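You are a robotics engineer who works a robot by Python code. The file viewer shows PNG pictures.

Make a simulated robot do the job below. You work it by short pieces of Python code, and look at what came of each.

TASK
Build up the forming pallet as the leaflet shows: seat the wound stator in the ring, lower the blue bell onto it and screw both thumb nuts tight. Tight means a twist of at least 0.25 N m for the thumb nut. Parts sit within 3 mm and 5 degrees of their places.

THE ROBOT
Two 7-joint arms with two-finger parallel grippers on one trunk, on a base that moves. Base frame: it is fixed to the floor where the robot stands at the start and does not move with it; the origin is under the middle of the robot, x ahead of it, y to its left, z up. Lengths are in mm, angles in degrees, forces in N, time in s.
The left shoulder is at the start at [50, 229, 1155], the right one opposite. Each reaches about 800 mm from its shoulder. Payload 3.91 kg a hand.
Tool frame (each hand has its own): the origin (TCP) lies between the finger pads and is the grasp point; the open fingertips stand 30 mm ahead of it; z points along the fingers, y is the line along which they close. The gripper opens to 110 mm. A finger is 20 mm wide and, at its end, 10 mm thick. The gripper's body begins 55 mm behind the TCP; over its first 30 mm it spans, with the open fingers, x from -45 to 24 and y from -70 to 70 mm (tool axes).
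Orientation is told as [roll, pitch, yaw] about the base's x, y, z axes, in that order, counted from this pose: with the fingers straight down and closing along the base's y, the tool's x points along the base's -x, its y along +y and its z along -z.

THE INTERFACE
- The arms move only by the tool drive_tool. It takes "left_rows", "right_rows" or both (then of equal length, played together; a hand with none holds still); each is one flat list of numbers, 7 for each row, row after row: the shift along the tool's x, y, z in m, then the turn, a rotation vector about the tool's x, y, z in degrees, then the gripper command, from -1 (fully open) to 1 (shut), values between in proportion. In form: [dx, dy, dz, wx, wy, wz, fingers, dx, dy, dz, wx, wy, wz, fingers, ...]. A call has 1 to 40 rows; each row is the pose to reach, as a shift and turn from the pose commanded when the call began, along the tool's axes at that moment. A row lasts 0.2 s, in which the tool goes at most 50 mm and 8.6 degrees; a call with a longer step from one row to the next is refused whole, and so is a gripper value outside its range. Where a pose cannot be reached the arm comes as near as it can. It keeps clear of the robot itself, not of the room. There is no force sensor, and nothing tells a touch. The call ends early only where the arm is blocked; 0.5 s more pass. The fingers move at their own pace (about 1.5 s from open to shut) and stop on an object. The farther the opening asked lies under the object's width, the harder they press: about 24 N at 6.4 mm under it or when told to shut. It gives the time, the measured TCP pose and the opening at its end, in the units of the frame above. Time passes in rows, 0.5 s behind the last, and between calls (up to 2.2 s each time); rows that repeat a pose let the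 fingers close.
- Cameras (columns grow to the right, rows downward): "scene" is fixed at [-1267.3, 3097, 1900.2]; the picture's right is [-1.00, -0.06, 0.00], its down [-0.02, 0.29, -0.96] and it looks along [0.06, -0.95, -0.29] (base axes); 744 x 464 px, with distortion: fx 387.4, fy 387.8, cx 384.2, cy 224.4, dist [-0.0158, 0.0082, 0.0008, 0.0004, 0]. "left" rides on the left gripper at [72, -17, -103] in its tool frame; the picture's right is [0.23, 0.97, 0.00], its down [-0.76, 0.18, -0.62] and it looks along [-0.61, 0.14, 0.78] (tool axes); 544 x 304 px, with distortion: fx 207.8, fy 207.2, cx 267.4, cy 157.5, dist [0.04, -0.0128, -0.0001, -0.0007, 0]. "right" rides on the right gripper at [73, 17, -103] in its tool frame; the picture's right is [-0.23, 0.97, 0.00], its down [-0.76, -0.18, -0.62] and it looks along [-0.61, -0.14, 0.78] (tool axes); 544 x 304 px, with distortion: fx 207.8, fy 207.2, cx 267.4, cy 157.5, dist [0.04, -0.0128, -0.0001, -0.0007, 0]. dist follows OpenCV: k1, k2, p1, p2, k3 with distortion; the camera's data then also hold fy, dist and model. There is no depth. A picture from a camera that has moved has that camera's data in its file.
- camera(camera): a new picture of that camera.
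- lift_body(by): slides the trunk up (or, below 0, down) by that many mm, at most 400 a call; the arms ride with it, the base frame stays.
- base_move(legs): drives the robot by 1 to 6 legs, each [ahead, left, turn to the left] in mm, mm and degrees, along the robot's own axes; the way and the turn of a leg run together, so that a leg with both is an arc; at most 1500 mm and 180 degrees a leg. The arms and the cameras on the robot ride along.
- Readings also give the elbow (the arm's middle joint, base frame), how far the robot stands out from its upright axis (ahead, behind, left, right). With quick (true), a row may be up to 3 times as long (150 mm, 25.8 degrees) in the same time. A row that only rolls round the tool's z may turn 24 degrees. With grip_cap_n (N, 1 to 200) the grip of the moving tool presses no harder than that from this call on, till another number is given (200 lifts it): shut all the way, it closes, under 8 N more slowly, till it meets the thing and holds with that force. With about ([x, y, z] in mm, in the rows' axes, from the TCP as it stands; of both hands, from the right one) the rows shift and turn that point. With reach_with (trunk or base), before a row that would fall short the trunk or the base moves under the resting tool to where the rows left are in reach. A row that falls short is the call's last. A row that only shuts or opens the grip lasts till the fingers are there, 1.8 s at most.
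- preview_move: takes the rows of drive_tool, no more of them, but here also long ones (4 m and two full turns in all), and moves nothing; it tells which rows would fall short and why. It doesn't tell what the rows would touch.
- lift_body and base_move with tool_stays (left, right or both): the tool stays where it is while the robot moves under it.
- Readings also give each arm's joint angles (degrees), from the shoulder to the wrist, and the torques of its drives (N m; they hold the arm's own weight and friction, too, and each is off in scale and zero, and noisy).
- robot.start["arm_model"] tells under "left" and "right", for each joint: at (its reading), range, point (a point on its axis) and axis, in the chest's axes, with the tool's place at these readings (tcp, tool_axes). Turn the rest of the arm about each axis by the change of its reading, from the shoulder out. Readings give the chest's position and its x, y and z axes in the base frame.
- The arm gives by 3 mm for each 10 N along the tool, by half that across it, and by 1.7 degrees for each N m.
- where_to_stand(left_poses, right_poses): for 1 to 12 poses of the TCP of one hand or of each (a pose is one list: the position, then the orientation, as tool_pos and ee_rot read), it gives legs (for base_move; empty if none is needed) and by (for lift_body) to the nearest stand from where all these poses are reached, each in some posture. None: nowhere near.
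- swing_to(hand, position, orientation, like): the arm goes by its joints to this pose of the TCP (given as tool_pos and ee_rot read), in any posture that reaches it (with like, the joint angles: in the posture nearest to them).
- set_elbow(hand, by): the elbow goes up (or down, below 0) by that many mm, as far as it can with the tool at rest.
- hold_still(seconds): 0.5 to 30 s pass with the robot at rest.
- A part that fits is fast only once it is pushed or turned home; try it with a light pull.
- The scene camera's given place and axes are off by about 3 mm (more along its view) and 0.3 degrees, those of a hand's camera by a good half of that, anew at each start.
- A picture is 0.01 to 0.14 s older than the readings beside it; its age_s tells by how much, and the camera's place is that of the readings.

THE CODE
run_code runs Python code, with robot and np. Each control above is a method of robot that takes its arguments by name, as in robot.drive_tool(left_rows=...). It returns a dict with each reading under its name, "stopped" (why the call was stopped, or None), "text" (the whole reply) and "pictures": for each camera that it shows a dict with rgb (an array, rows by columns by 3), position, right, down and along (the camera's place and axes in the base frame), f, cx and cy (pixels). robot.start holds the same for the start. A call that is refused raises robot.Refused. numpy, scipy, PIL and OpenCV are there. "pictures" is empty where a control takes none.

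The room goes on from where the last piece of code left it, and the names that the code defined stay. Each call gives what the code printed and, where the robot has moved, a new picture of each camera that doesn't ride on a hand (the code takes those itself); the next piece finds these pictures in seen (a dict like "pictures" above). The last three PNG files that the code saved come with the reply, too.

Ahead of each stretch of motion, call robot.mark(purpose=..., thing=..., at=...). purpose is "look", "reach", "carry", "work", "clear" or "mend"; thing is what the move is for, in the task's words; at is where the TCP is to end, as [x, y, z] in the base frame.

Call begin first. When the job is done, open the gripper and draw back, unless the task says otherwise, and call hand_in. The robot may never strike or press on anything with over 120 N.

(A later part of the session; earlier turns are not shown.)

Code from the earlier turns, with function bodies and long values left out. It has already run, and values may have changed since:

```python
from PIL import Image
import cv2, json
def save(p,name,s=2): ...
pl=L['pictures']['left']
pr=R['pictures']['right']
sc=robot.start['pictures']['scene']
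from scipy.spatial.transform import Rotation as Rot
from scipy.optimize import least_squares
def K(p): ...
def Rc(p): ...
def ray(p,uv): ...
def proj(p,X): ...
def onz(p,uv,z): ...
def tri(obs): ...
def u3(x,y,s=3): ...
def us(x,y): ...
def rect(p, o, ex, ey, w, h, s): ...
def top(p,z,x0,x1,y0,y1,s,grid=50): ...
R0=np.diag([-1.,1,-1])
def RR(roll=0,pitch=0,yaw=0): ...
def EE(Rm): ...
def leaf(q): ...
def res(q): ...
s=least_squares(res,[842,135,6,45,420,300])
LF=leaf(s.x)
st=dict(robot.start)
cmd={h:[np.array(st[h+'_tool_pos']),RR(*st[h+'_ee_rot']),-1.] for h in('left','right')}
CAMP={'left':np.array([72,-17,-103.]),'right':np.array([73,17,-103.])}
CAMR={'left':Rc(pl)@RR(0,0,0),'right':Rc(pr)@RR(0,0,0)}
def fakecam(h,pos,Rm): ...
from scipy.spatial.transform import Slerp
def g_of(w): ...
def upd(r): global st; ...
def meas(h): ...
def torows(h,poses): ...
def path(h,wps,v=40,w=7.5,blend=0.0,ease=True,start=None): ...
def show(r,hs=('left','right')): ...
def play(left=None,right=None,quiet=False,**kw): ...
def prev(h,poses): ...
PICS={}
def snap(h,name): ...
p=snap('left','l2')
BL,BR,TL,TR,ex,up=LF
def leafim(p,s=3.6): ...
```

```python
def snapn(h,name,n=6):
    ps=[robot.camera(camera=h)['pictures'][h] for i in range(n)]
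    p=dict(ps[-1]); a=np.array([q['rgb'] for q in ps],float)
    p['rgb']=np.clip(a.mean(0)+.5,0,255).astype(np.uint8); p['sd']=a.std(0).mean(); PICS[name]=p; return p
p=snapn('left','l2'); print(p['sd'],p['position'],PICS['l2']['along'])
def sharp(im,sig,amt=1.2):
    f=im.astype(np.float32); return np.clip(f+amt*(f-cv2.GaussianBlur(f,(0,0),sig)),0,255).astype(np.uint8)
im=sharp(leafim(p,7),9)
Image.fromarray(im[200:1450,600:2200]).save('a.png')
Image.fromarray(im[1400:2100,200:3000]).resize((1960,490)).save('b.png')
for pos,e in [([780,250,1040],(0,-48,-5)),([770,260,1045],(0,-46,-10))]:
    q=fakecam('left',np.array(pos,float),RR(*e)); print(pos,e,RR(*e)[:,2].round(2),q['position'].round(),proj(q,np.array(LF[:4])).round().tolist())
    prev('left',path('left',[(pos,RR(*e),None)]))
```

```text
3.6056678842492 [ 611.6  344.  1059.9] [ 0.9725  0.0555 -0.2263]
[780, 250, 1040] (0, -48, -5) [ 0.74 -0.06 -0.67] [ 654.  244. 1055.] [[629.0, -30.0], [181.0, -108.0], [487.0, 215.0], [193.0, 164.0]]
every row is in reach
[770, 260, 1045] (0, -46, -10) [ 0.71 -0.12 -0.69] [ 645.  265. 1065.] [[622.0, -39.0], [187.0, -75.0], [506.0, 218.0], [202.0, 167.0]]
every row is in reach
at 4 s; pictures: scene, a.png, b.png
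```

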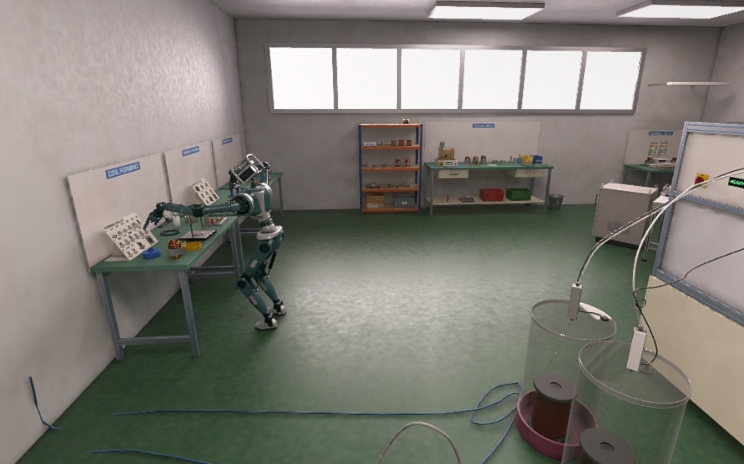

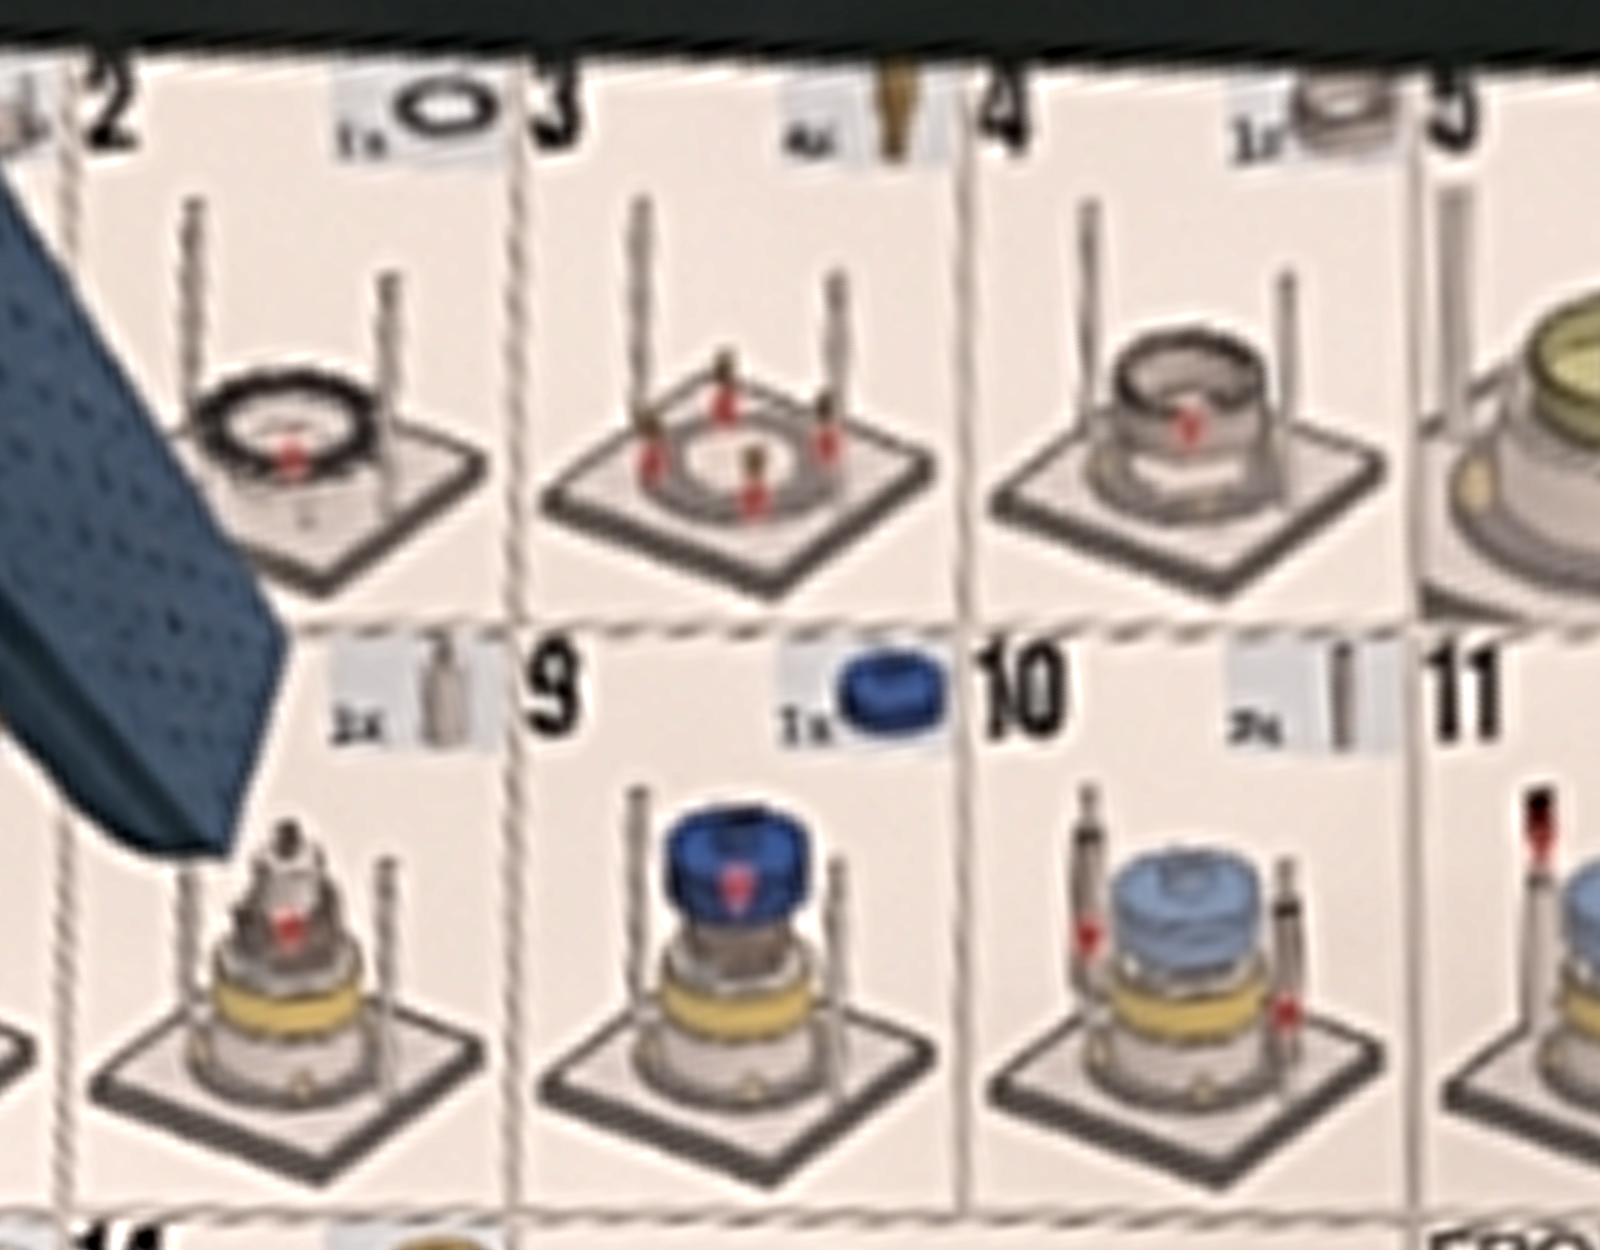

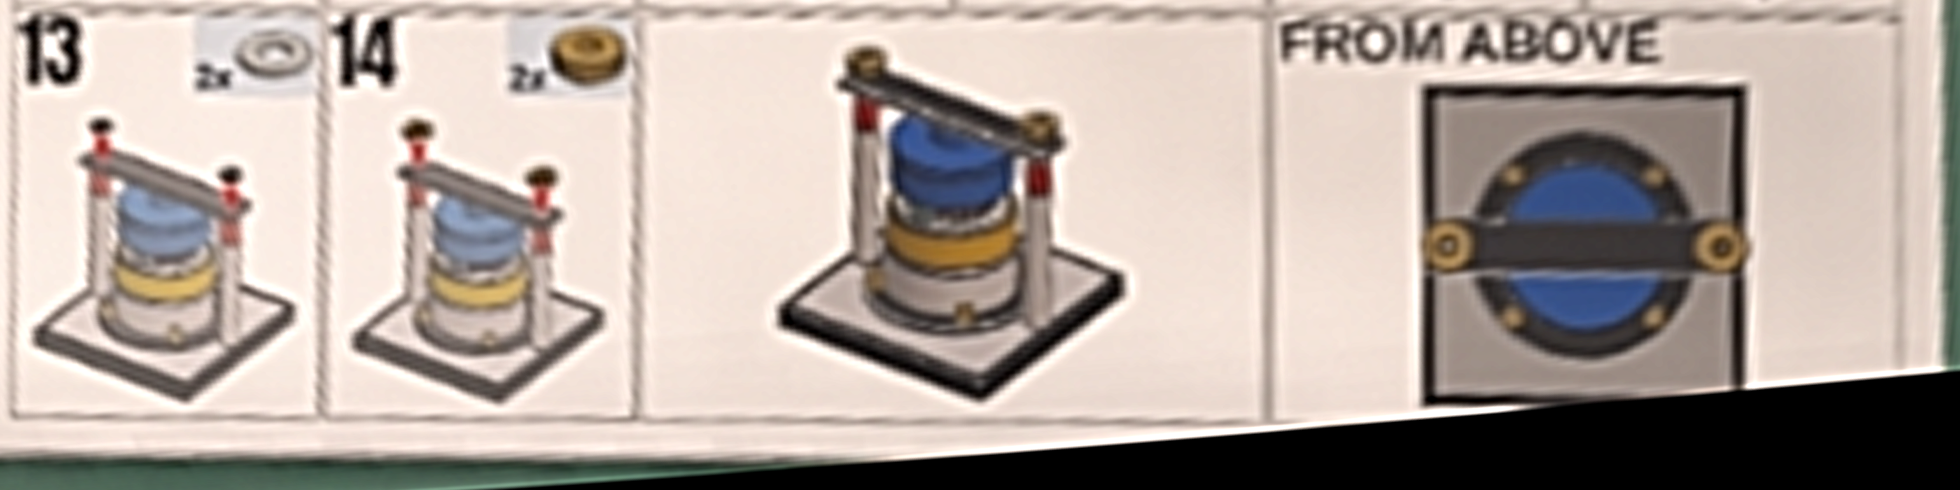

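```python
robot.mark(purpose='look',thing='leaflet',at=[785,240,1050])
play(left=path('left',[([785,240,1050],RR(0,-52,-10),None)]))
p=snapn('left','l3'); save(p,'a.png',3)
im=sharp(leafim(p,7),7)
Image.fromarray(im[0:1450,1400:3100]).save('b.png')
Image.fromarray(im[0:1450,0:1700]).save('c.png')
```

```text
t 5.0 stopped None
left [785.2, 238.7, 1051.1] [0.2, -51.9, -9.9] w 110.1 err [ 0.2 -1.3  1.1] q [88.5, 21.8, -80.5, 37.8, 75.2, -42.8, 8.4] tq [16.9, -0.2, 4.11, 0.16, -0.07, 0.66, 0.04] elbow [344.5, 326.0, 1148.9]
at 5 s; pictures: scene, a.png, b.png, c.png
```

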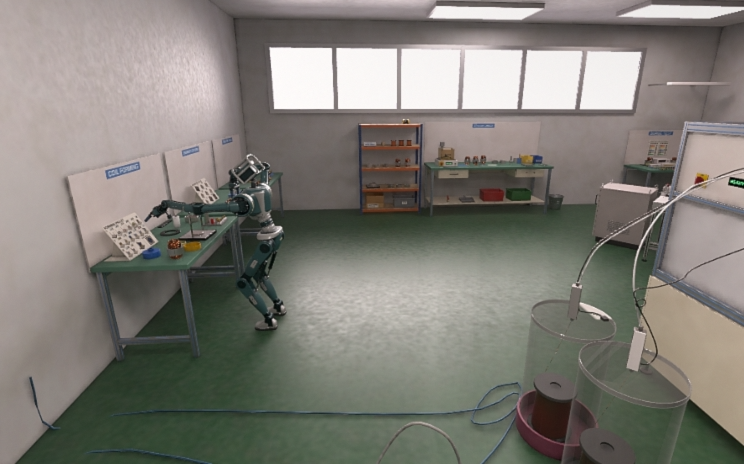

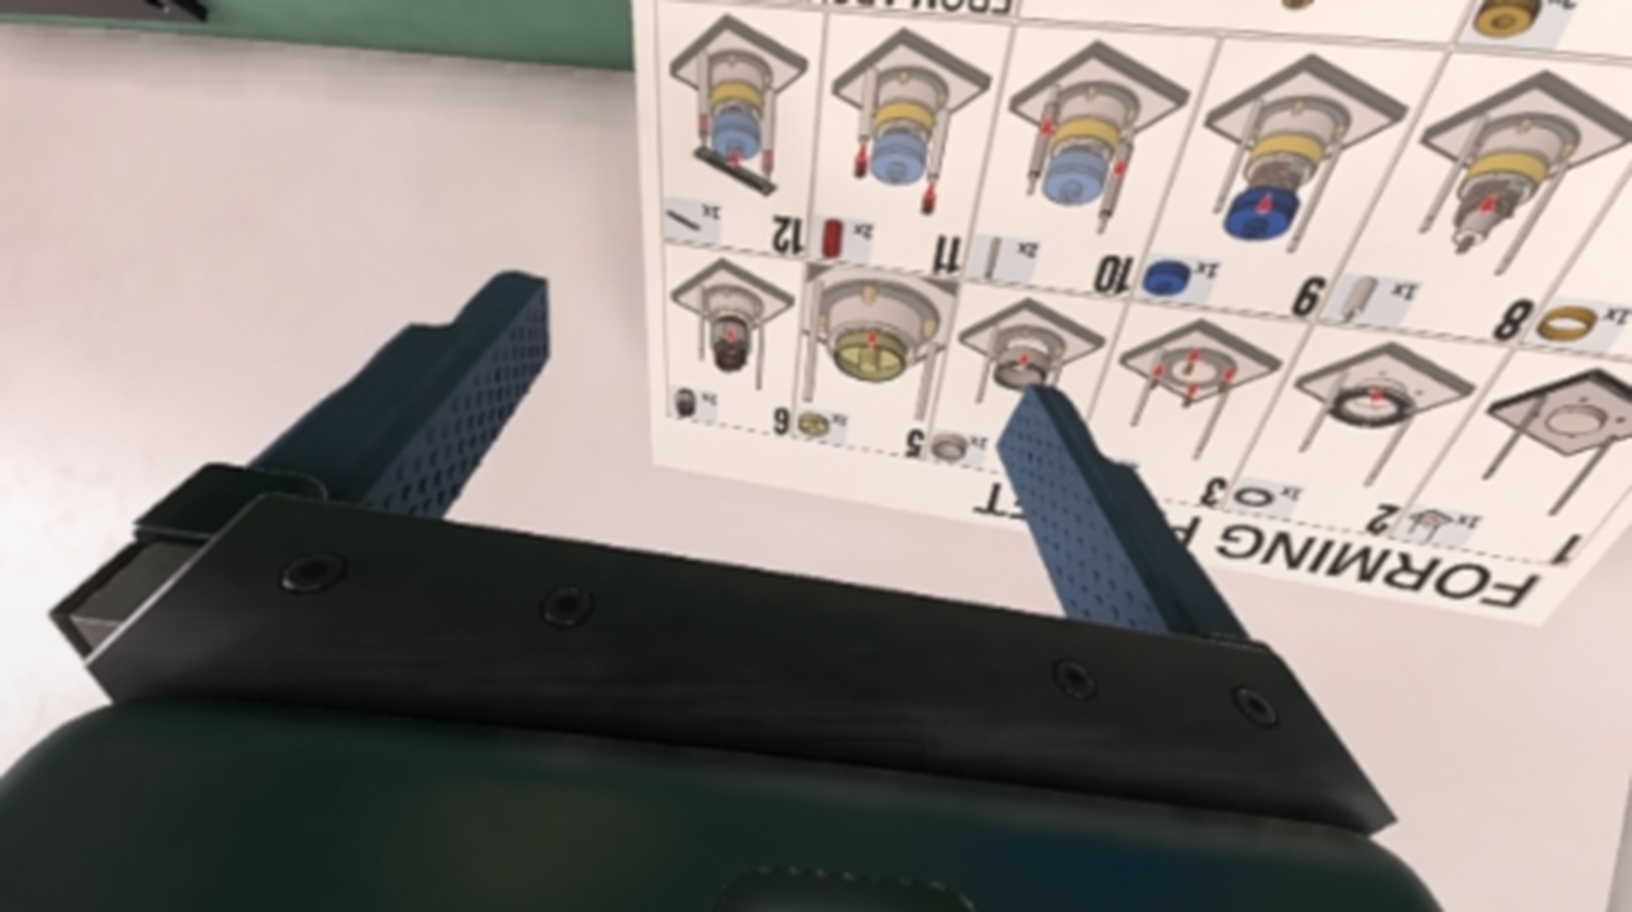

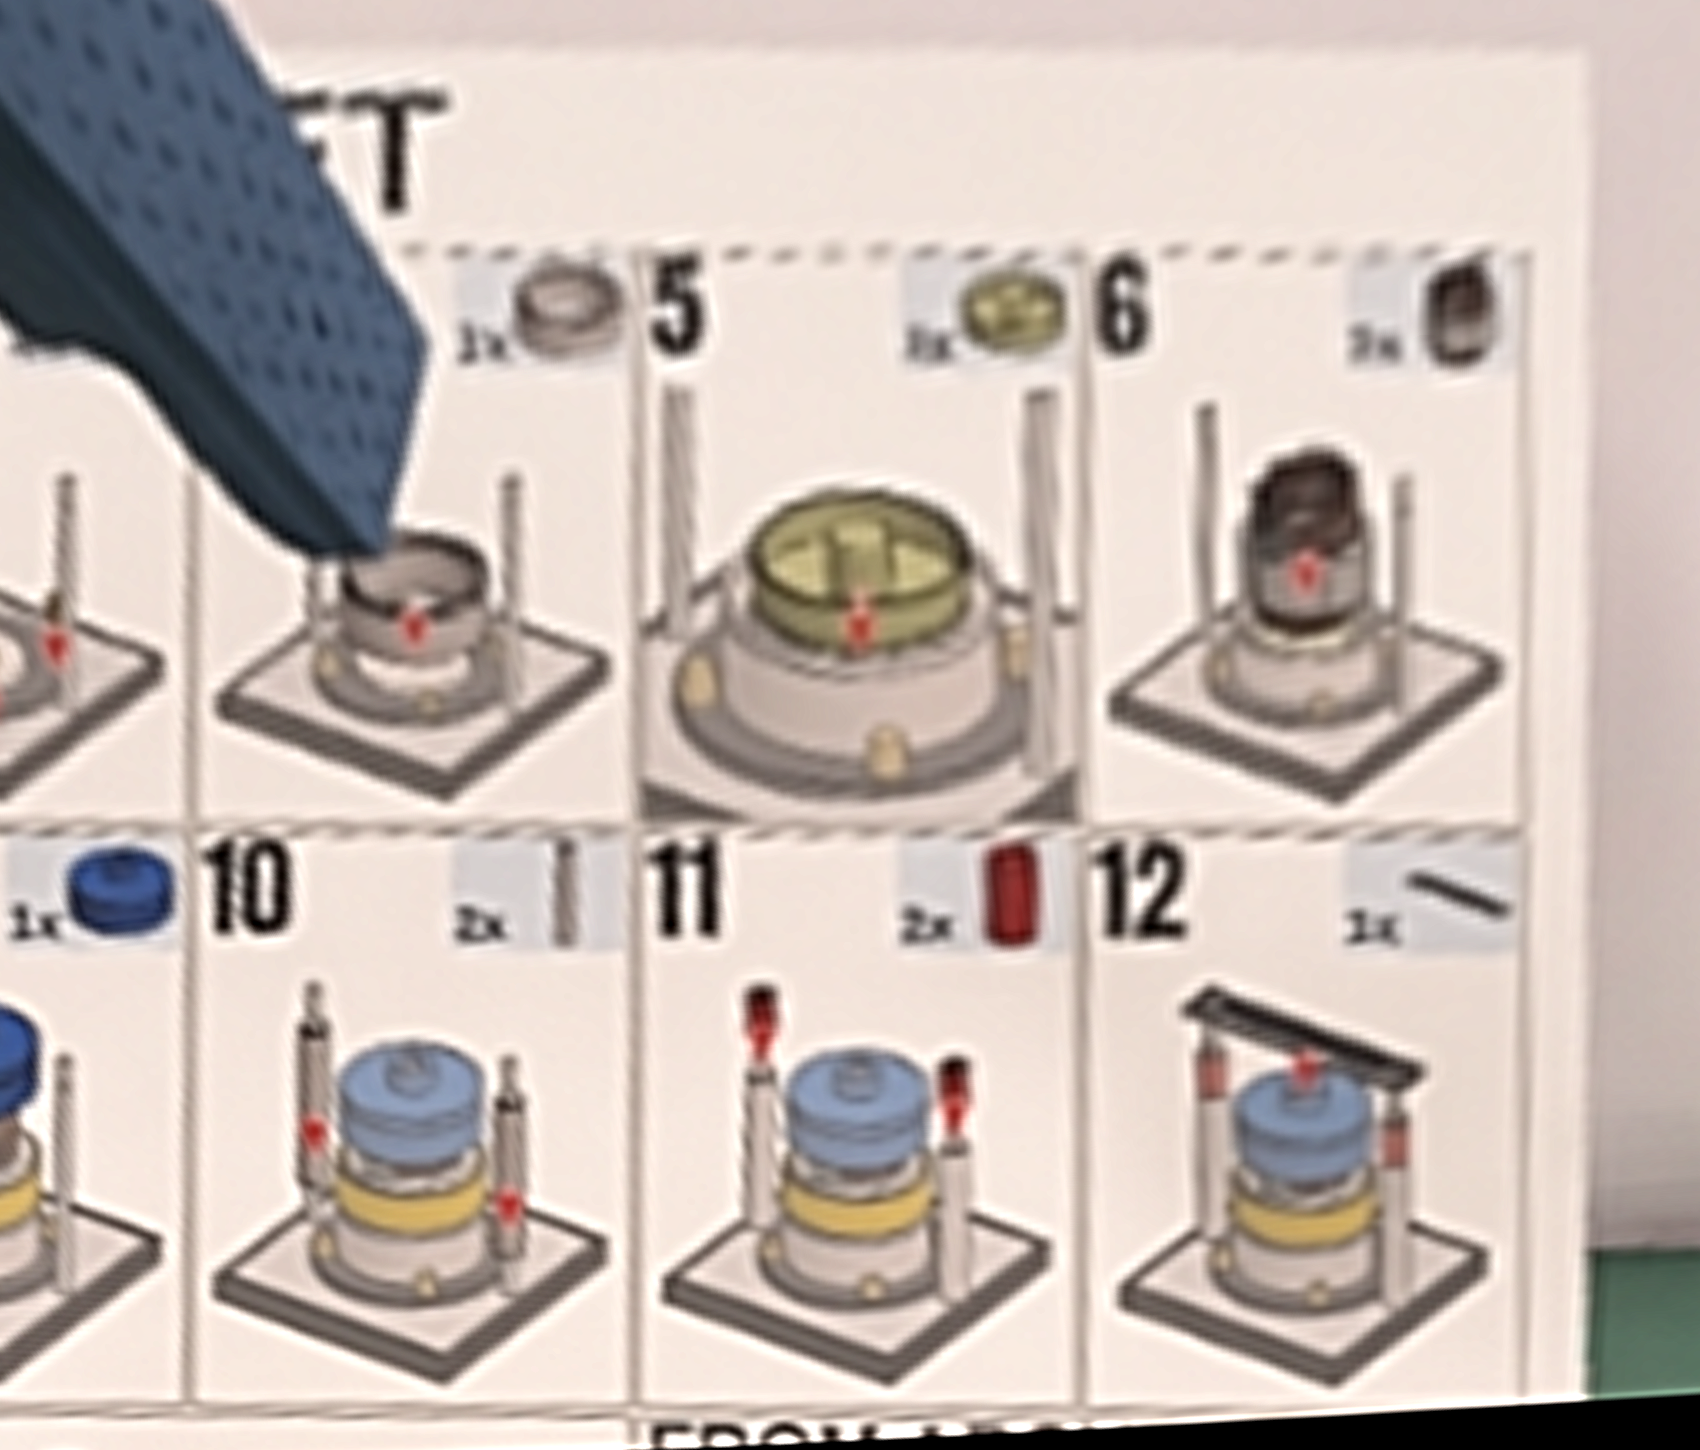

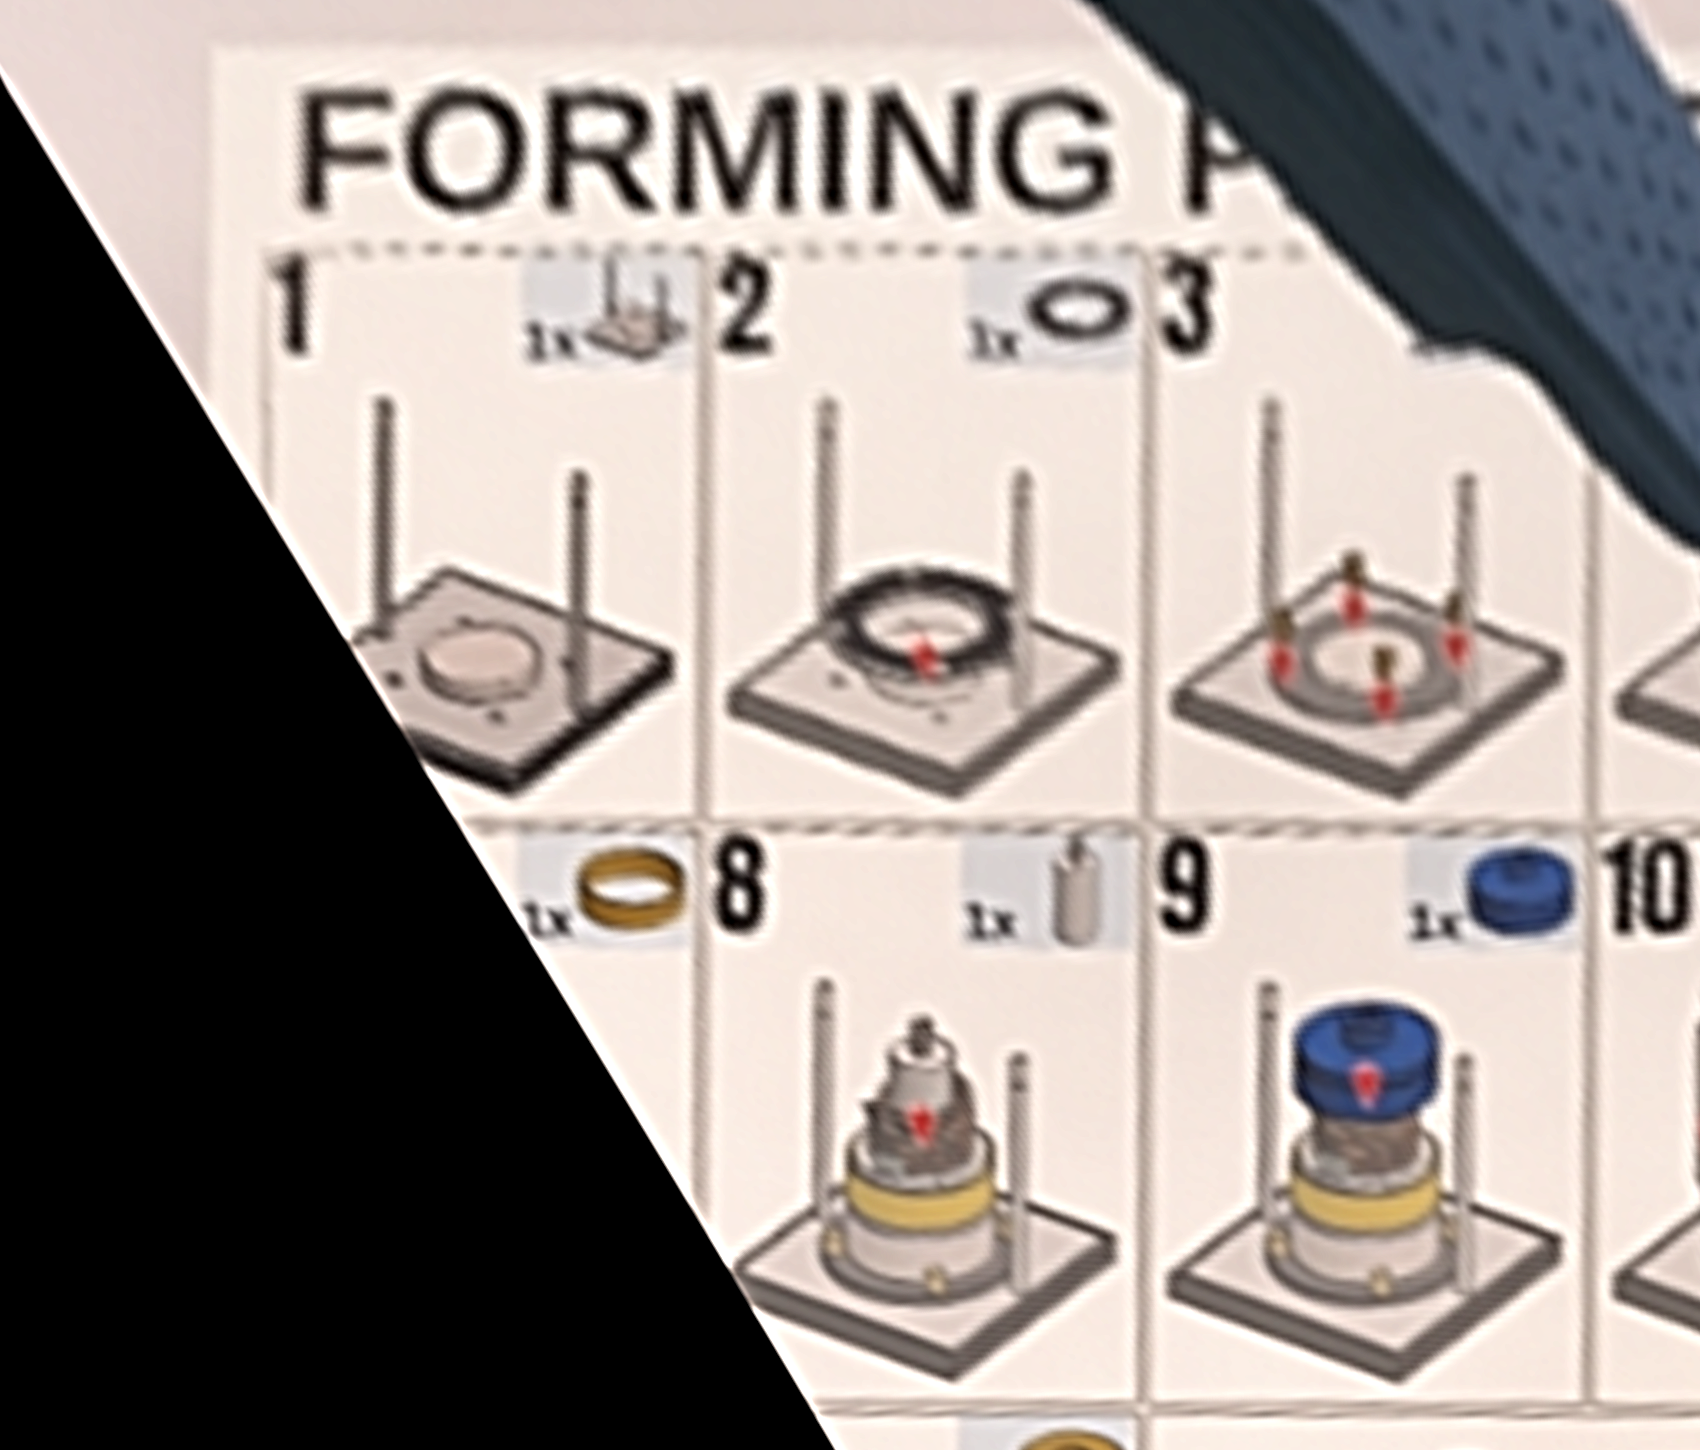

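```python
sc1=snapn('scene','s1',10)
def side(p,y,x0,x1,z0,z1,s):
    im=rect(p,[x1,y,z1],[-1,0,0],[0,0,-1],x1-x0,z1-z0,s).copy()
    for x in range(int(np.ceil(x0/100)*100),int(x1)+1,100):
        c=int((x1-x)*s); cv2.putText(im,str(x),(c-12,14),0,.4,(255,255,0),1)
        for z in range(int(np.ceil(z0/100)*100),int(z1)+1,100):
            r=int((z1-z)*s); cv2.circle(im,(c,r),2,(255,0,0),-1); cv2.putText(im,str(z),(0,r+4),0,.4,(255,255,0),1)
    return im
Image.fromarray(sharp(side(sc1,100,-400,1200,-100,1400,.8),5)).save('a.png')
Image.fromarray(sharp(top(PICS['l1'],812,650,1150,-450,650,1.4),3)).save('b.png')
```

```text
at 5 s; pictures: a.png, b.png
```

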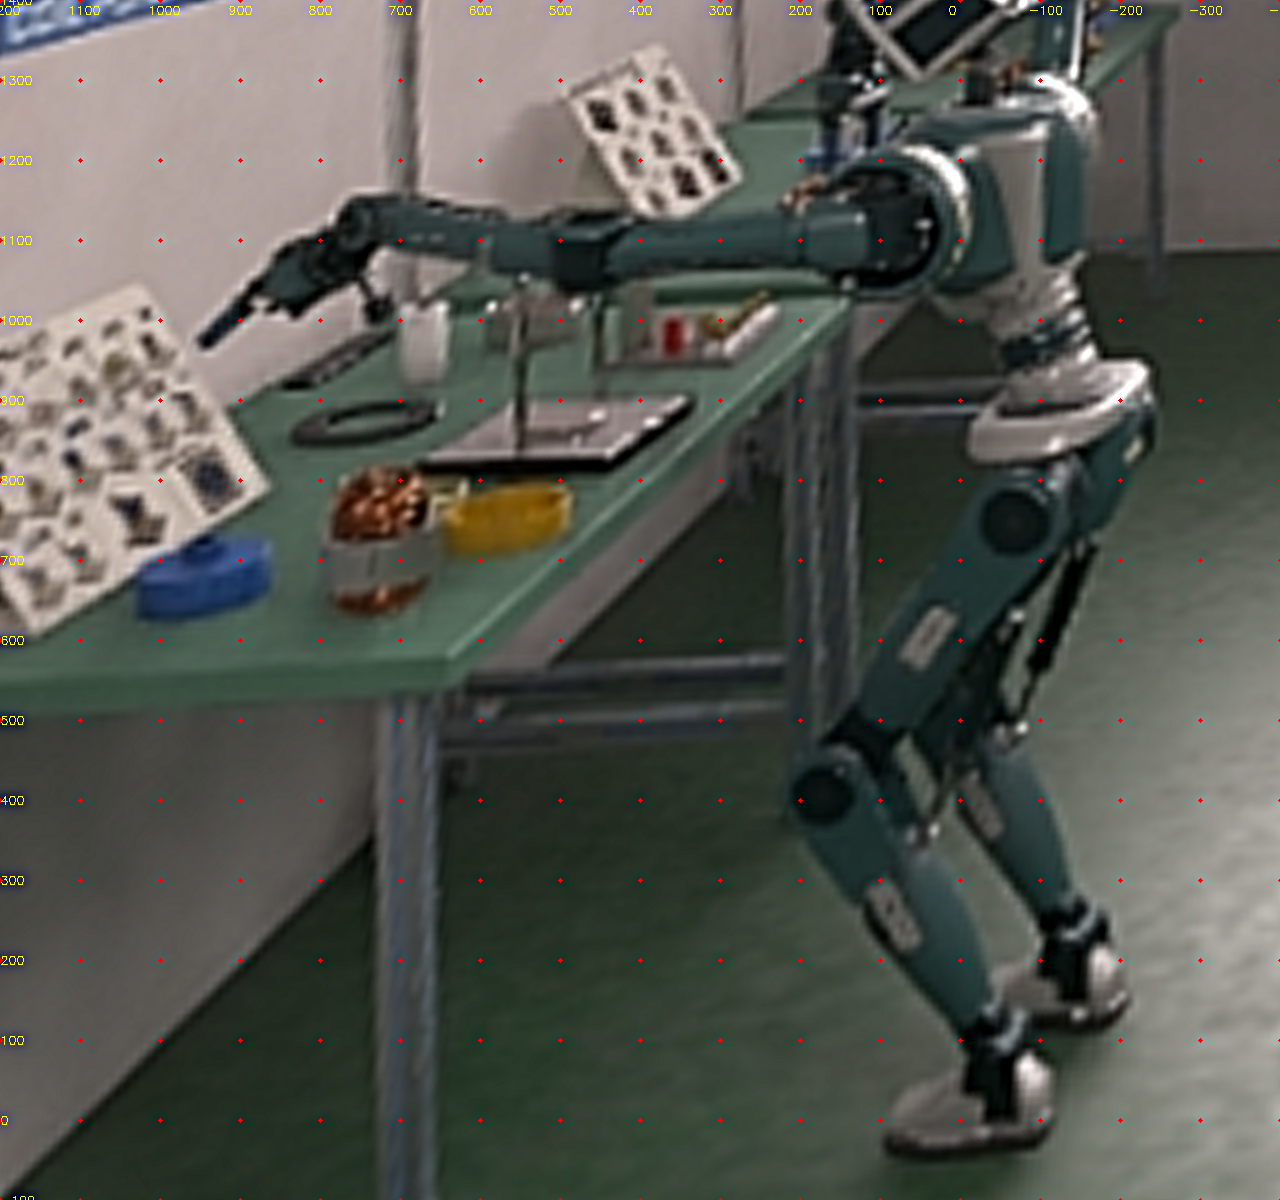

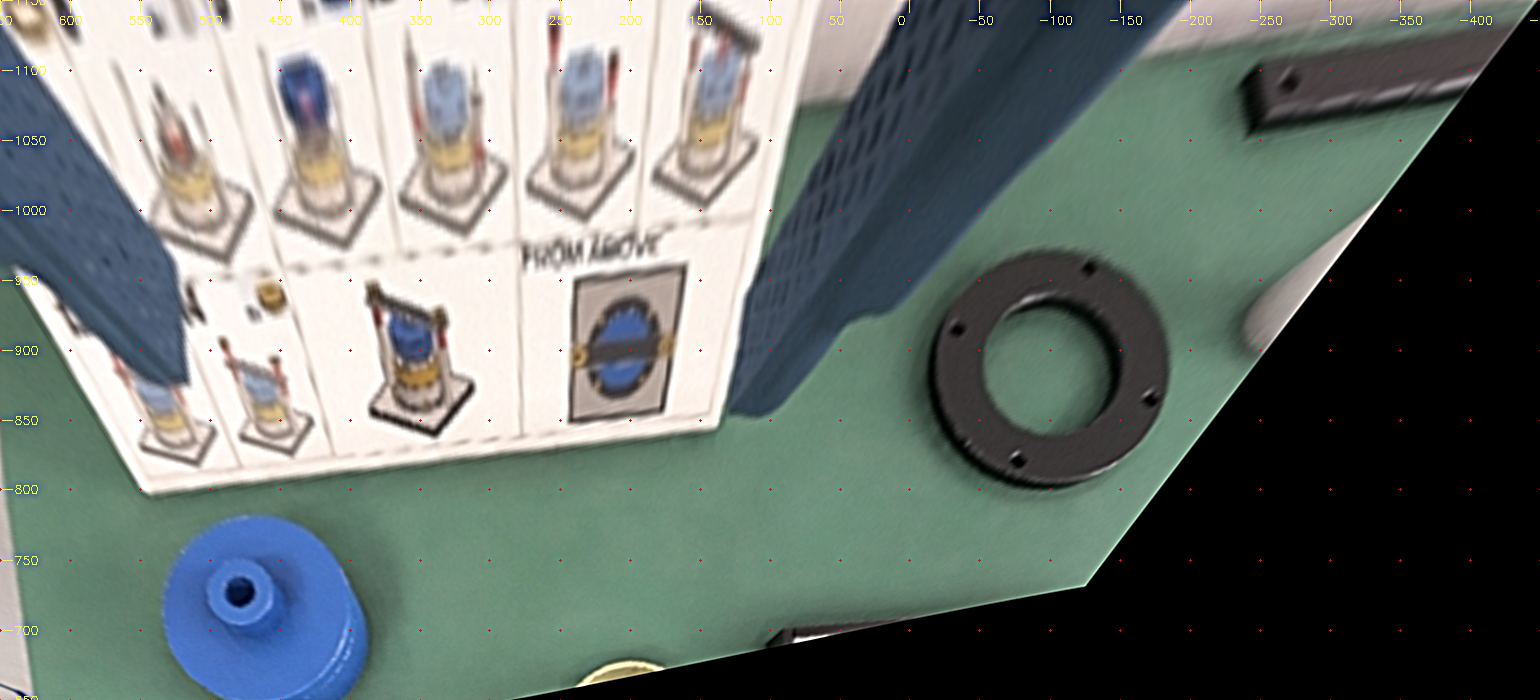

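```python
AM=robot.start['arm_model']
def fk(h,q,chest=None,axes=None):
    m=AM[h]; Rm=np.eye(3); t=np.zeros(3); pts=[]; axs=[]
    for i in range(7):
        a=np.array(m['axis'][i]); a=a/np.linalg.norm(a); p=np.array(m['point'][i])
        pts.append(Rm@p+t); axs.append(Rm@a)
        Q=Rot.from_rotvec(a*np.radians(q[i]-m['at'][i])).as_matrix()
        t=Rm@(p-Q@p)+t; Rm=Rm@Q
    tcp=Rm@np.array(m['tcp'])+t; Rt=Rm@np.array(m['tool_axes']).T
    c=np.array(st['chest position']) if chest is None else np.array(chest); A=np.array(st['chest axes']).T if axes is None else axes
    return A@tcp+c,A@Rt,np.array(pts)@A.T+c,np.array(axs)@A.T
def ikstep(h,q,pos,Rm,chest=None,axes=None,it=30):
    q=np.array(q,float); lo,hi=np.array(AM[h]['range']).T
    for _ in range(it):
        t,Rt,P,A=fk(h,q,chest,axes)
        e=np.r_[(pos-t)/300,Rot.from_matrix(Rm@Rt.T).as_rotvec()]
        if np.abs(e).max()<2e-4: break
        J=np.array([np.r_[np.cross(A[i],t-P[i])/300,A[i]] for i in range(7)]).T
        W=np.ones(7)
        for k in range(2):
            dq=np.degrees(W*(J*W).T.dot(np.linalg.solve((J*W)@(J*W).T+1e-4*np.eye(6),e)))
            W[((q+dq>hi)&(dq>0))|((q+dq<lo)&(dq<0))]=0.01
        q=np.clip(q+dq*min(1,15/np.abs(dq).max()),lo,hi)
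    t,Rt,P,A=fk(h,q,chest,axes)
    return q,np.linalg.norm(t-pos),np.degrees(Rot.from_matrix(Rm@Rt.T).magnitude()),P
def sim(h,wps,q=None,chest=None,heading=None,start=None):
    q=st[h+'_joint angles'] if q is None else q
    axes=None if heading is None else Rot.from_euler('z',heading,degrees=True).as_matrix()
    t,Rt,_,_=fk(h,q,chest,axes); cur=[t,Rt,0]
    for w in wps:
        for p,Rm,_ in path(h,[(w[0],w[1],0)],start=cur,ease=False):
            q,ep,er,P=ikstep(h,q,p,Rm,chest,axes)
        cur=[p,Rm,0]
        print(np.round(w[0]),EE(w[1]).round(),'q',q.round(),'err %.1f %.1f'%(ep,er),'elbow',P[3].round(),'wrist',P[5].round())
    return q
print(fk('left',st['left_joint angles'])[0],st['left_tool_pos'],st['chest position'],st['robot x, y, heading'])
def RT(yaw,lean=0): # lean>0: fingers swing forward (away from the camera side)
    return RR(0,-lean,yaw)
obsL=([600,215,1010],RT(-70,22))
q=sim('left',[obsL]); prev('left',path('left',[(obsL[0],obsL[1],None)]))
qq=sim('left',[obsL,([620,200,860],RT(-70)),([587,-28,1100],RT(-70)),([587,-28,870],RT(-85)),([475,270,1100],RT(-60)),([475,270,860],RT(-60)),([500,450,950],RT(-30)),([700,460,880],RT(-30))],q=q,chest=[250,-60,1220],heading=5)
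qq=sim('right',[([824,-123,1100],RT(-65)),([824,-123,843],RT(-65)),([824,-123,1120],RT(-65)),([522,-34,1120],RT(-85)),([522,-34,870],RT(-85)),([560,-380,1000],RT(-45)),([560,-380,860],RT(-45)),([640,20,1120],RT(-45)),([640,20,870],RT(-45))],chest=[250,-60,1220],heading=5)
fc=fakecam('left',np.array(obsL[0],float),obsL[1]); print(proj(fc,[[587,-28,840],[470,75,830],[490,-146,830],[700,80,830],[580,70,1053],[595,-125,1053]]).round())
```

```text
[ 786.70094674  238.52062974 1049.84253582] [785.2, 238.7, 1051.1] [0.5, -0.9, 1151.5] [2.1, -0.0, 0.1]
[ 600  215 1010] [  0. -22. -70.] q [ 88.  39. -79.  68.  99. -82. -41.] err 0.0 0.0 elbow [ 305.  406. 1145.] wrist [ 576.  282. 1186.]
every row is in reach
[ 600  215 1010] [  0. -22. -70.] q [ 76.  76. -81. 125.  94. -68. -28.] err 0.0 0.0 elbow [ 346.  475. 1200.] wrist [ 576.  282. 1186.]
[620 200 860] [  0.   0. -70.] q [ 67.  54. -94. 110.  69. -74. -15.] err 0.0 0.0 elbow [ 442.  425. 1141.] wrist [ 620.  200. 1050.]
[ 587  -28 1100] [  0.   0. -70.] q [  91.   16.  -78.  112.   96. -101.   22.] err 0.0 0.0 elbow [ 576.  266. 1229.] wrist [ 587.  -28. 1290.]
[587 -28 870] [  0.   0. -85.] q [ 70.  17. -99. 106.  67. -81.   3.] err 0.0 0.0 elbow [ 556.  266. 1113.] wrist [ 587.  -28. 1060.]
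[ 475  270 1100] [  0.   0. -60.] q [ 105.   90.  -86.  144.  106. -101.  -10.] err 0.0 0.0 elbow [ 272.  483. 1227.] wrist [ 475.  270. 1290.]
[475 270 860] [  0.   0. -60.] q [  93.   79. -136.  134.   58.  -60.   -1.] err 0.0 0.0 elbow [ 329.  479. 1210.] wrist [ 475.  270. 1050.]
[500 450 950] [  0.   0. -30.] q [ 109.  103. -121.  115.   81.  -81.  -22.] err 0.0 0.0 elbow [ 205.  473. 1193.] wrist [ 500.  450. 1140.]
[700 460 880] [  0.   0. -30.] q [  93.   57. -127.   67.  106.  -60.  -30.] err 0.0 0.0 elbow [ 439.  439. 1217.] wrist [ 700.  460. 1070.]
[ 824 -123 1100] [  0.   0. -65.] q [-66. 147.  69.  81. -69.  79. -62.] err 68.9 8.8 elbow [ 582. -415. 1323.] wrist [ 796. -204. 1309.]
[ 824 -123  843] [  0.   0. -65.] q [-66. 147.  40.  90. -73.  40. -57.] err 166.1 18.9 elbow [ 583. -419. 1315.] wrist [ 775. -252. 1155.]
[ 824 -123 1120] [  0.   0. -65.] q [-66. 147.  71.  79. -69.  82. -62.] err 67.9 8.6 elbow [ 582. -414. 1324.] wrist [ 797. -204. 1325.]
[ 522  -34 1120] [  0.   0. -85.] q [-65. 147.  87. 129. -68.  78.  12.] err 63.3 9.7 elbow [ 578. -414. 1333.] wrist [ 545. -116. 1315.]
[522 -34 870] [  0.   0. -85.] q [ -66.  147.   49.  133. -105.   46.   20.] err 149.6 16.1 elbow [ 583. -418. 1317.] wrist [ 563. -168. 1151.]
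[ 560 -380 1000] [  0.   0. -45.] q [  0. 106. -15. 137. -90.  68. -85.] err 0.0 0.0 elbow [ 365. -580. 1300.] wrist [ 560. -380. 1190.]
[ 560 -380  860] [  0.   0. -45.] q [ -14.   71.  -14.  127. -122.   80.  -90.] err 0.0 0.0 elbow [ 339. -574. 1111.] wrist [ 560. -380. 1050.]
[ 640   20 1120] [  0.   0. -45.] q [ 82.   3. -65.  93. -97. 115. -44.] err 0.0 0.0 elbow [ 627. -254. 1187.] wrist [ 640.   20. 1310.]
[640  20 870] [  0.   0. -45.] q [  60.    7.  -84.   87. -119.   90.  -51.] err 0.0 0.0 elbow [ 591. -276. 1069.] wrist [ 640.   20. 1060.]
[[200. 123.]
 [133.  38.]
 [139. 129.]
 [284. 113.]
 [168. 239.]
 [157. 251.]]
at 5 s; pictures: scene
```

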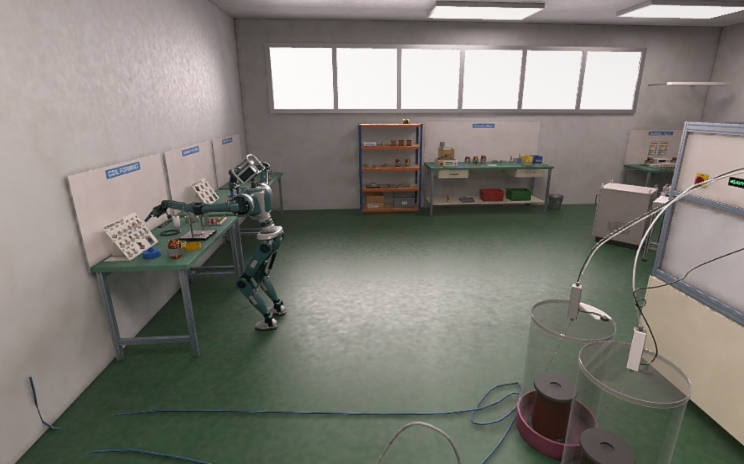

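```python
obsL=([605,225,1050],RT(-82,40))
fc=fakecam('left',np.array(obsL[0],float),obsL[1]); print(proj(fc,[[587,-28,840],[470,75,830],[490,-146,830],[700,80,830],[580,70,1053],[595,-125,1053],[885,-100,820]]).round())
q=sim('left',[obsL]); q=sim('left',[obsL],q=q,chest=[250,-60,1155],heading=5)
prev('left',path('left',[(obsL[0],obsL[1],None)]))
for e in [(-45,0),(-65,0),(0,10)]:
    qq=sim('right',[([640,-380,1100],RT(*e)),([824,-123,1000],RT(-65)),([824,-123,843],RT(-65)),([824,-123,1120],RT(-65)),([522,-34,1120],RT(-85)),([522,-34,870],RT(-85)),([560,-380,1000],RT(-45)),([560,-380,860],RT(-45)),([640,20,1120],RT(-45)),([640,20,870],RT(-45))],q=[100,50,-85,110,90,-90,0],chest=[250,-60,1220],heading=5); print()
```

```text
[[234.  68.]
 [159. -14.]
 [186.  79.]
 [316.  46.]
 [211. 170.]
 [213. 180.]
 [341. 112.]]
[ 605  225 1050] [  0. -40. -82.] q [ 84.  39. -68.  58. 112. -85. -63.] err 0.0 0.0 elbow [ 301.  410. 1132.] wrist [ 588.  346. 1196.]
[ 605  225 1050] [  0. -40. -82.] q [ 72.  80. -63. 116. 123. -75. -53.] err 0.0 0.0 elbow [ 324.  480. 1142.] wrist [ 588.  346. 1196.]
every row is in reach
[ 640 -380 1100] [  0.   0. -45.] q [ 101.   80.  -88.  120.   98. -100.   91.] err 0.0 0.0 elbow [ 420. -577. 1235.] wrist [ 640. -380. 1290.]
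[ 824 -123 1000] [  0.   0. -65.] q [ 89.  20. -94.  67.  91. -86. 117.] err 0.0 0.0 elbow [ 624. -346. 1212.] wrist [ 824. -123. 1190.]
[ 824 -123  843] [  0.   0. -65.] q [ 74.  14. -99.  54.  84. -71. 112.] err 0.0 0.0 elbow [ 616. -316. 1133.] wrist [ 824. -123. 1033.]
[ 824 -123 1120] [  0.   0. -65.] q [ 99.  19. -89.  65.  96. -97. 116.] err 0.0 0.0 elbow [ 621. -341. 1270.] wrist [ 824. -123. 1310.]
[ 522  -34 1120] [  0.   0. -85.] q [ 148.    6. -119.  121.  141.  -53.  171.] err 0.0 0.0 elbow [ 494. -282. 1477.] wrist [ 522.  -34. 1310.]
[522 -34 870] [  0.   0. -85.] q [ 123.  -23. -147.  113.  133.  -16.  172.] err 23.4 5.2 elbow [ 552. -132. 1360.] wrist [ 546.  -29. 1078.]
[ 560 -380 1000] [  0.   0. -45.] q [ 115.   94. -121.  137.   84.  -87.   94.] err 0.0 0.0 elbow [ 348. -593. 1209.] wrist [ 560. -380. 1190.]
[ 560 -380  860] [  0.   0. -45.] q [  98.   81. -138.  127.   65.  -58.  102.] err 0.0 0.0 elbow [ 408. -581. 1214.] wrist [ 560. -380. 1050.]
[ 640   20 1120] [  0.   0. -45.] q [113.   7. -99.  93. 113. -83. 132.] err 0.0 0.0 elbow [ 607. -278. 1338.] wrist [ 640.   20. 1310.]
[640  20 870] [  0.   0. -45.] q [  89.    1. -119.   87.   91.  -61.  137.] err 0.0 0.0 elbow [ 627. -243. 1206.] wrist [ 640.   20. 1060.]

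[ 640 -380 1100] [  0.   0. -65.] q [ 101.   80.  -88.  120.   98. -100.  111.] err 0.0 0.0 elbow [ 420. -577. 1235.] wrist [ 640. -380. 1290.]
[ 824 -123 1000] [  0.   0. -65.] q [ 89.  20. -94.  67.  90. -86. 117.] err 0.0 0.0 elbow [ 624. -346. 1212.] wrist [ 824. -123. 1190.]
[ 824 -123  843] [  0.   0. -65.] q [ 74.  14. -99.  54.  84. -71. 112.] err 0.0 0.0 elbow [ 616. -316. 1133.] wrist [ 824. -123. 1033.]
[ 824 -123 1120] [  0.   0. -65.] q [ 99.  19. -89.  65.  96. -97. 116.] err 0.0 0.0 elbow [ 621. -341. 1269.] wrist [ 824. -123. 1310.]
[ 522  -34 1120] [  0.   0. -85.] q [ 148.    6. -119.  121.  141.  -53.  171.] err 0.0 0.0 elbow [ 494. -282. 1477.] wrist [ 522.  -34. 1310.]
[522 -34 870] [  0.   0. -85.] q [ 123.  -23. -147.  113.  133.  -16.  172.] err 23.4 5.2 elbow [ 552. -132. 1360.] wrist [ 546.  -29. 1078.]
[ 560 -380 1000] [  0.   0. -45.] q [ 115.   94. -121.  137.   84.  -87.   94.] err 0.0 0.0 elbow [ 348. -593. 1209.] wrist [ 560. -380. 1190.]
[ 560 -380  860] [  0.   0. -45.] q [  98.   81. -138.  127.   65.  -58.  102.] err 0.0 0.0 elbow [ 408. -581. 1214.] wrist [ 560. -380. 1050.]
[ 640   20 1120] [  0.   0. -45.] q [113.   7. -99.  93. 113. -83. 132.] err 0.0 0.0 elbow [ 607. -278. 1338.] wrist [ 640.   20. 1310.]
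[640  20 870] [  0.   0. -45.] q [  89.    1. -119.   87.   91.  -61.  137.] err 0.0 0.0 elbow [ 627. -243. 1206.] wrist [ 640.   20. 1060.]

[ 640 -380 1100] [  0. -10.   0.] q [ 99.  85. -86. 127.  92. -94.  47.] err 0.0 0.0 elbow [ 395. -585. 1230.] wrist [ 607. -380. 1287.]
[ 824 -123 1000] [  0.   0. -65.] q [ 87.  20. -91.  67.  89. -87. 117.] err 0.0 0.0 elbow [ 624. -347. 1206.] wrist [ 824. -123. 1190.]
[ 824 -123  843] [  0.   0. -65.] q [ 73.  15. -96.  54.  82. -72. 112.] err 0.0 0.0 elbow [ 615. -317. 1129.] wrist [ 824. -123. 1033.]
[ 824 -123 1120] [  0.   0. -65.] q [ 98.  19. -87.  65.  95. -99. 116.] err 0.0 0.0 elbow [ 622. -341. 1264.] wrist [ 824. -123. 1310.]
[ 522  -34 1120] [  0.   0. -85.] q [ 153.    3. -123.  121.  148.  -50.  165.] err 0.0 0.0 elbow [ 470. -268. 1491.] wrist [ 522.  -34. 1310.]
[522 -34 870] [  0.   0. -85.] q [ 123.  -23. -147.  113.  133.  -16.  172.] err 23.4 5.2 elbow [ 552. -132. 1360.] wrist [ 546.  -29. 1078.]
[ 560 -380 1000] [  0.   0. -45.] q [ 115.   94. -121.  137.   84.  -87.   94.] err 0.0 0.0 elbow [ 348. -593. 1209.] wrist [ 560. -380. 1190.]
[ 560 -380  860] [  0.   0. -45.] q [  98.   81. -138.  127.   65.  -58.  102.] err 0.0 0.0 elbow [ 408. -581. 1214.] wrist [ 560. -380. 1050.]
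[ 640   20 1120] [  0.   0. -45.] q [113.   7. -99.  93. 113. -83. 132.] err 0.0 0.0 elbow [ 607. -278. 1338.] wrist [ 640.   20. 1310.]
[640  20 870] [  0.   0. -45.] q [  89.    1. -119.   87.   91.  -61.  137.] err 0.0 0.0 elbow [ 627. -243. 1206.] wrist [ 640.   20. 1060.]
at 5 s; pictures: scene
```

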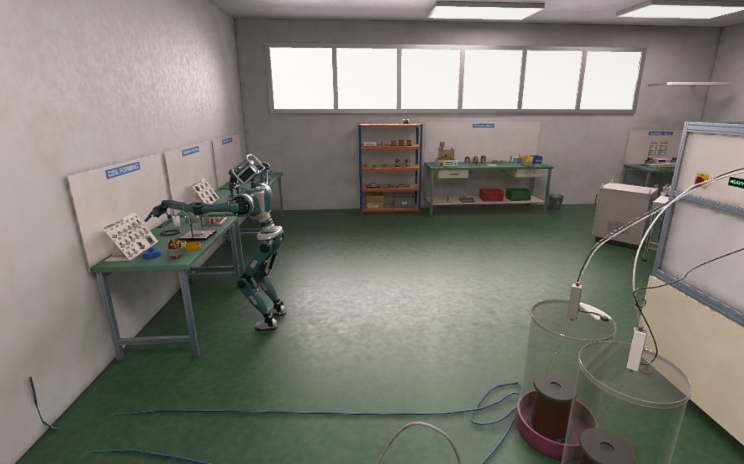

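```python
def sync(h):
    p,Rm=meas(h); cmd[h][0]=p; cmd[h][1]=Rm
tgt=np.array([362,-353,1110.]); Rt=RT(-15)
q,ep,er,P=ikstep('right',[100,80,-88,120,-82,100,-120],tgt,Rt,it=100); print(q.round(),ep,er,P[3].round())
robot.mark(purpose='clear',thing='leaflet',at=obsL[0])
play(left=path('left',[(obsL[0],obsL[1],None)]))
pL=snapn('left','l4')
robot.mark(purpose='reach',thing='black base plate',at=[640,-380,1110])
r=upd(robot.swing_to(hand='right',position=list(tgt),orientation=list(EE(Rt)),like=[float(x) for x in q])); cmd['right'][:2]=[tgt,Rt]; show(r)
save(pL,'a.png',3)
```

```text
[ 108.   75.  -82.  114.  -74.  111. -123.] 5.918227377697369e-05 1.2674931740698938e-05 [ 143. -524. 1185.]
t 7.6 stopped None
left [606.6, 226.7, 1049.7] [-0.1, -39.8, -81.9] w 110.1 err [ 1.6  1.7 -0.3] q [83.8, 38.8, -67.8, 57.4, 111.7, -85.1, -63.4] tq [14.45, 0.02, 5.35, 0.16, 0.52, 0.16, 0.0] elbow [301.2, 408.6, 1135.0]
t 11.8 stopped None
left [606.9, 226.2, 1050.7] [-0.2, -39.6, -81.8] w 110.1 err [1.9 1.2 0.7] q [83.6, 38.8, -67.2, 57.6, 111.3, -85.3, -63.1] tq [13.68, 1.07, 5.42, 0.7, 0.54, 0.3, -0.03] elbow [301.2, 408.6, 1135.0]
right [362.0, -353.0, 1110.4] [0.2, -0.1, -15.1] w 109.9 err [0.  0.  0.4] q [104.5, 75.4, -78.1, 114.0, -75.3, 111.7, -123.0] tq [8.99, -1.99, 5.53, -1.9, 0.02, -0.02, -0.07] elbow [144.4, -522.0, 1182.1]
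at 12 s; pictures: scene, a.png
```

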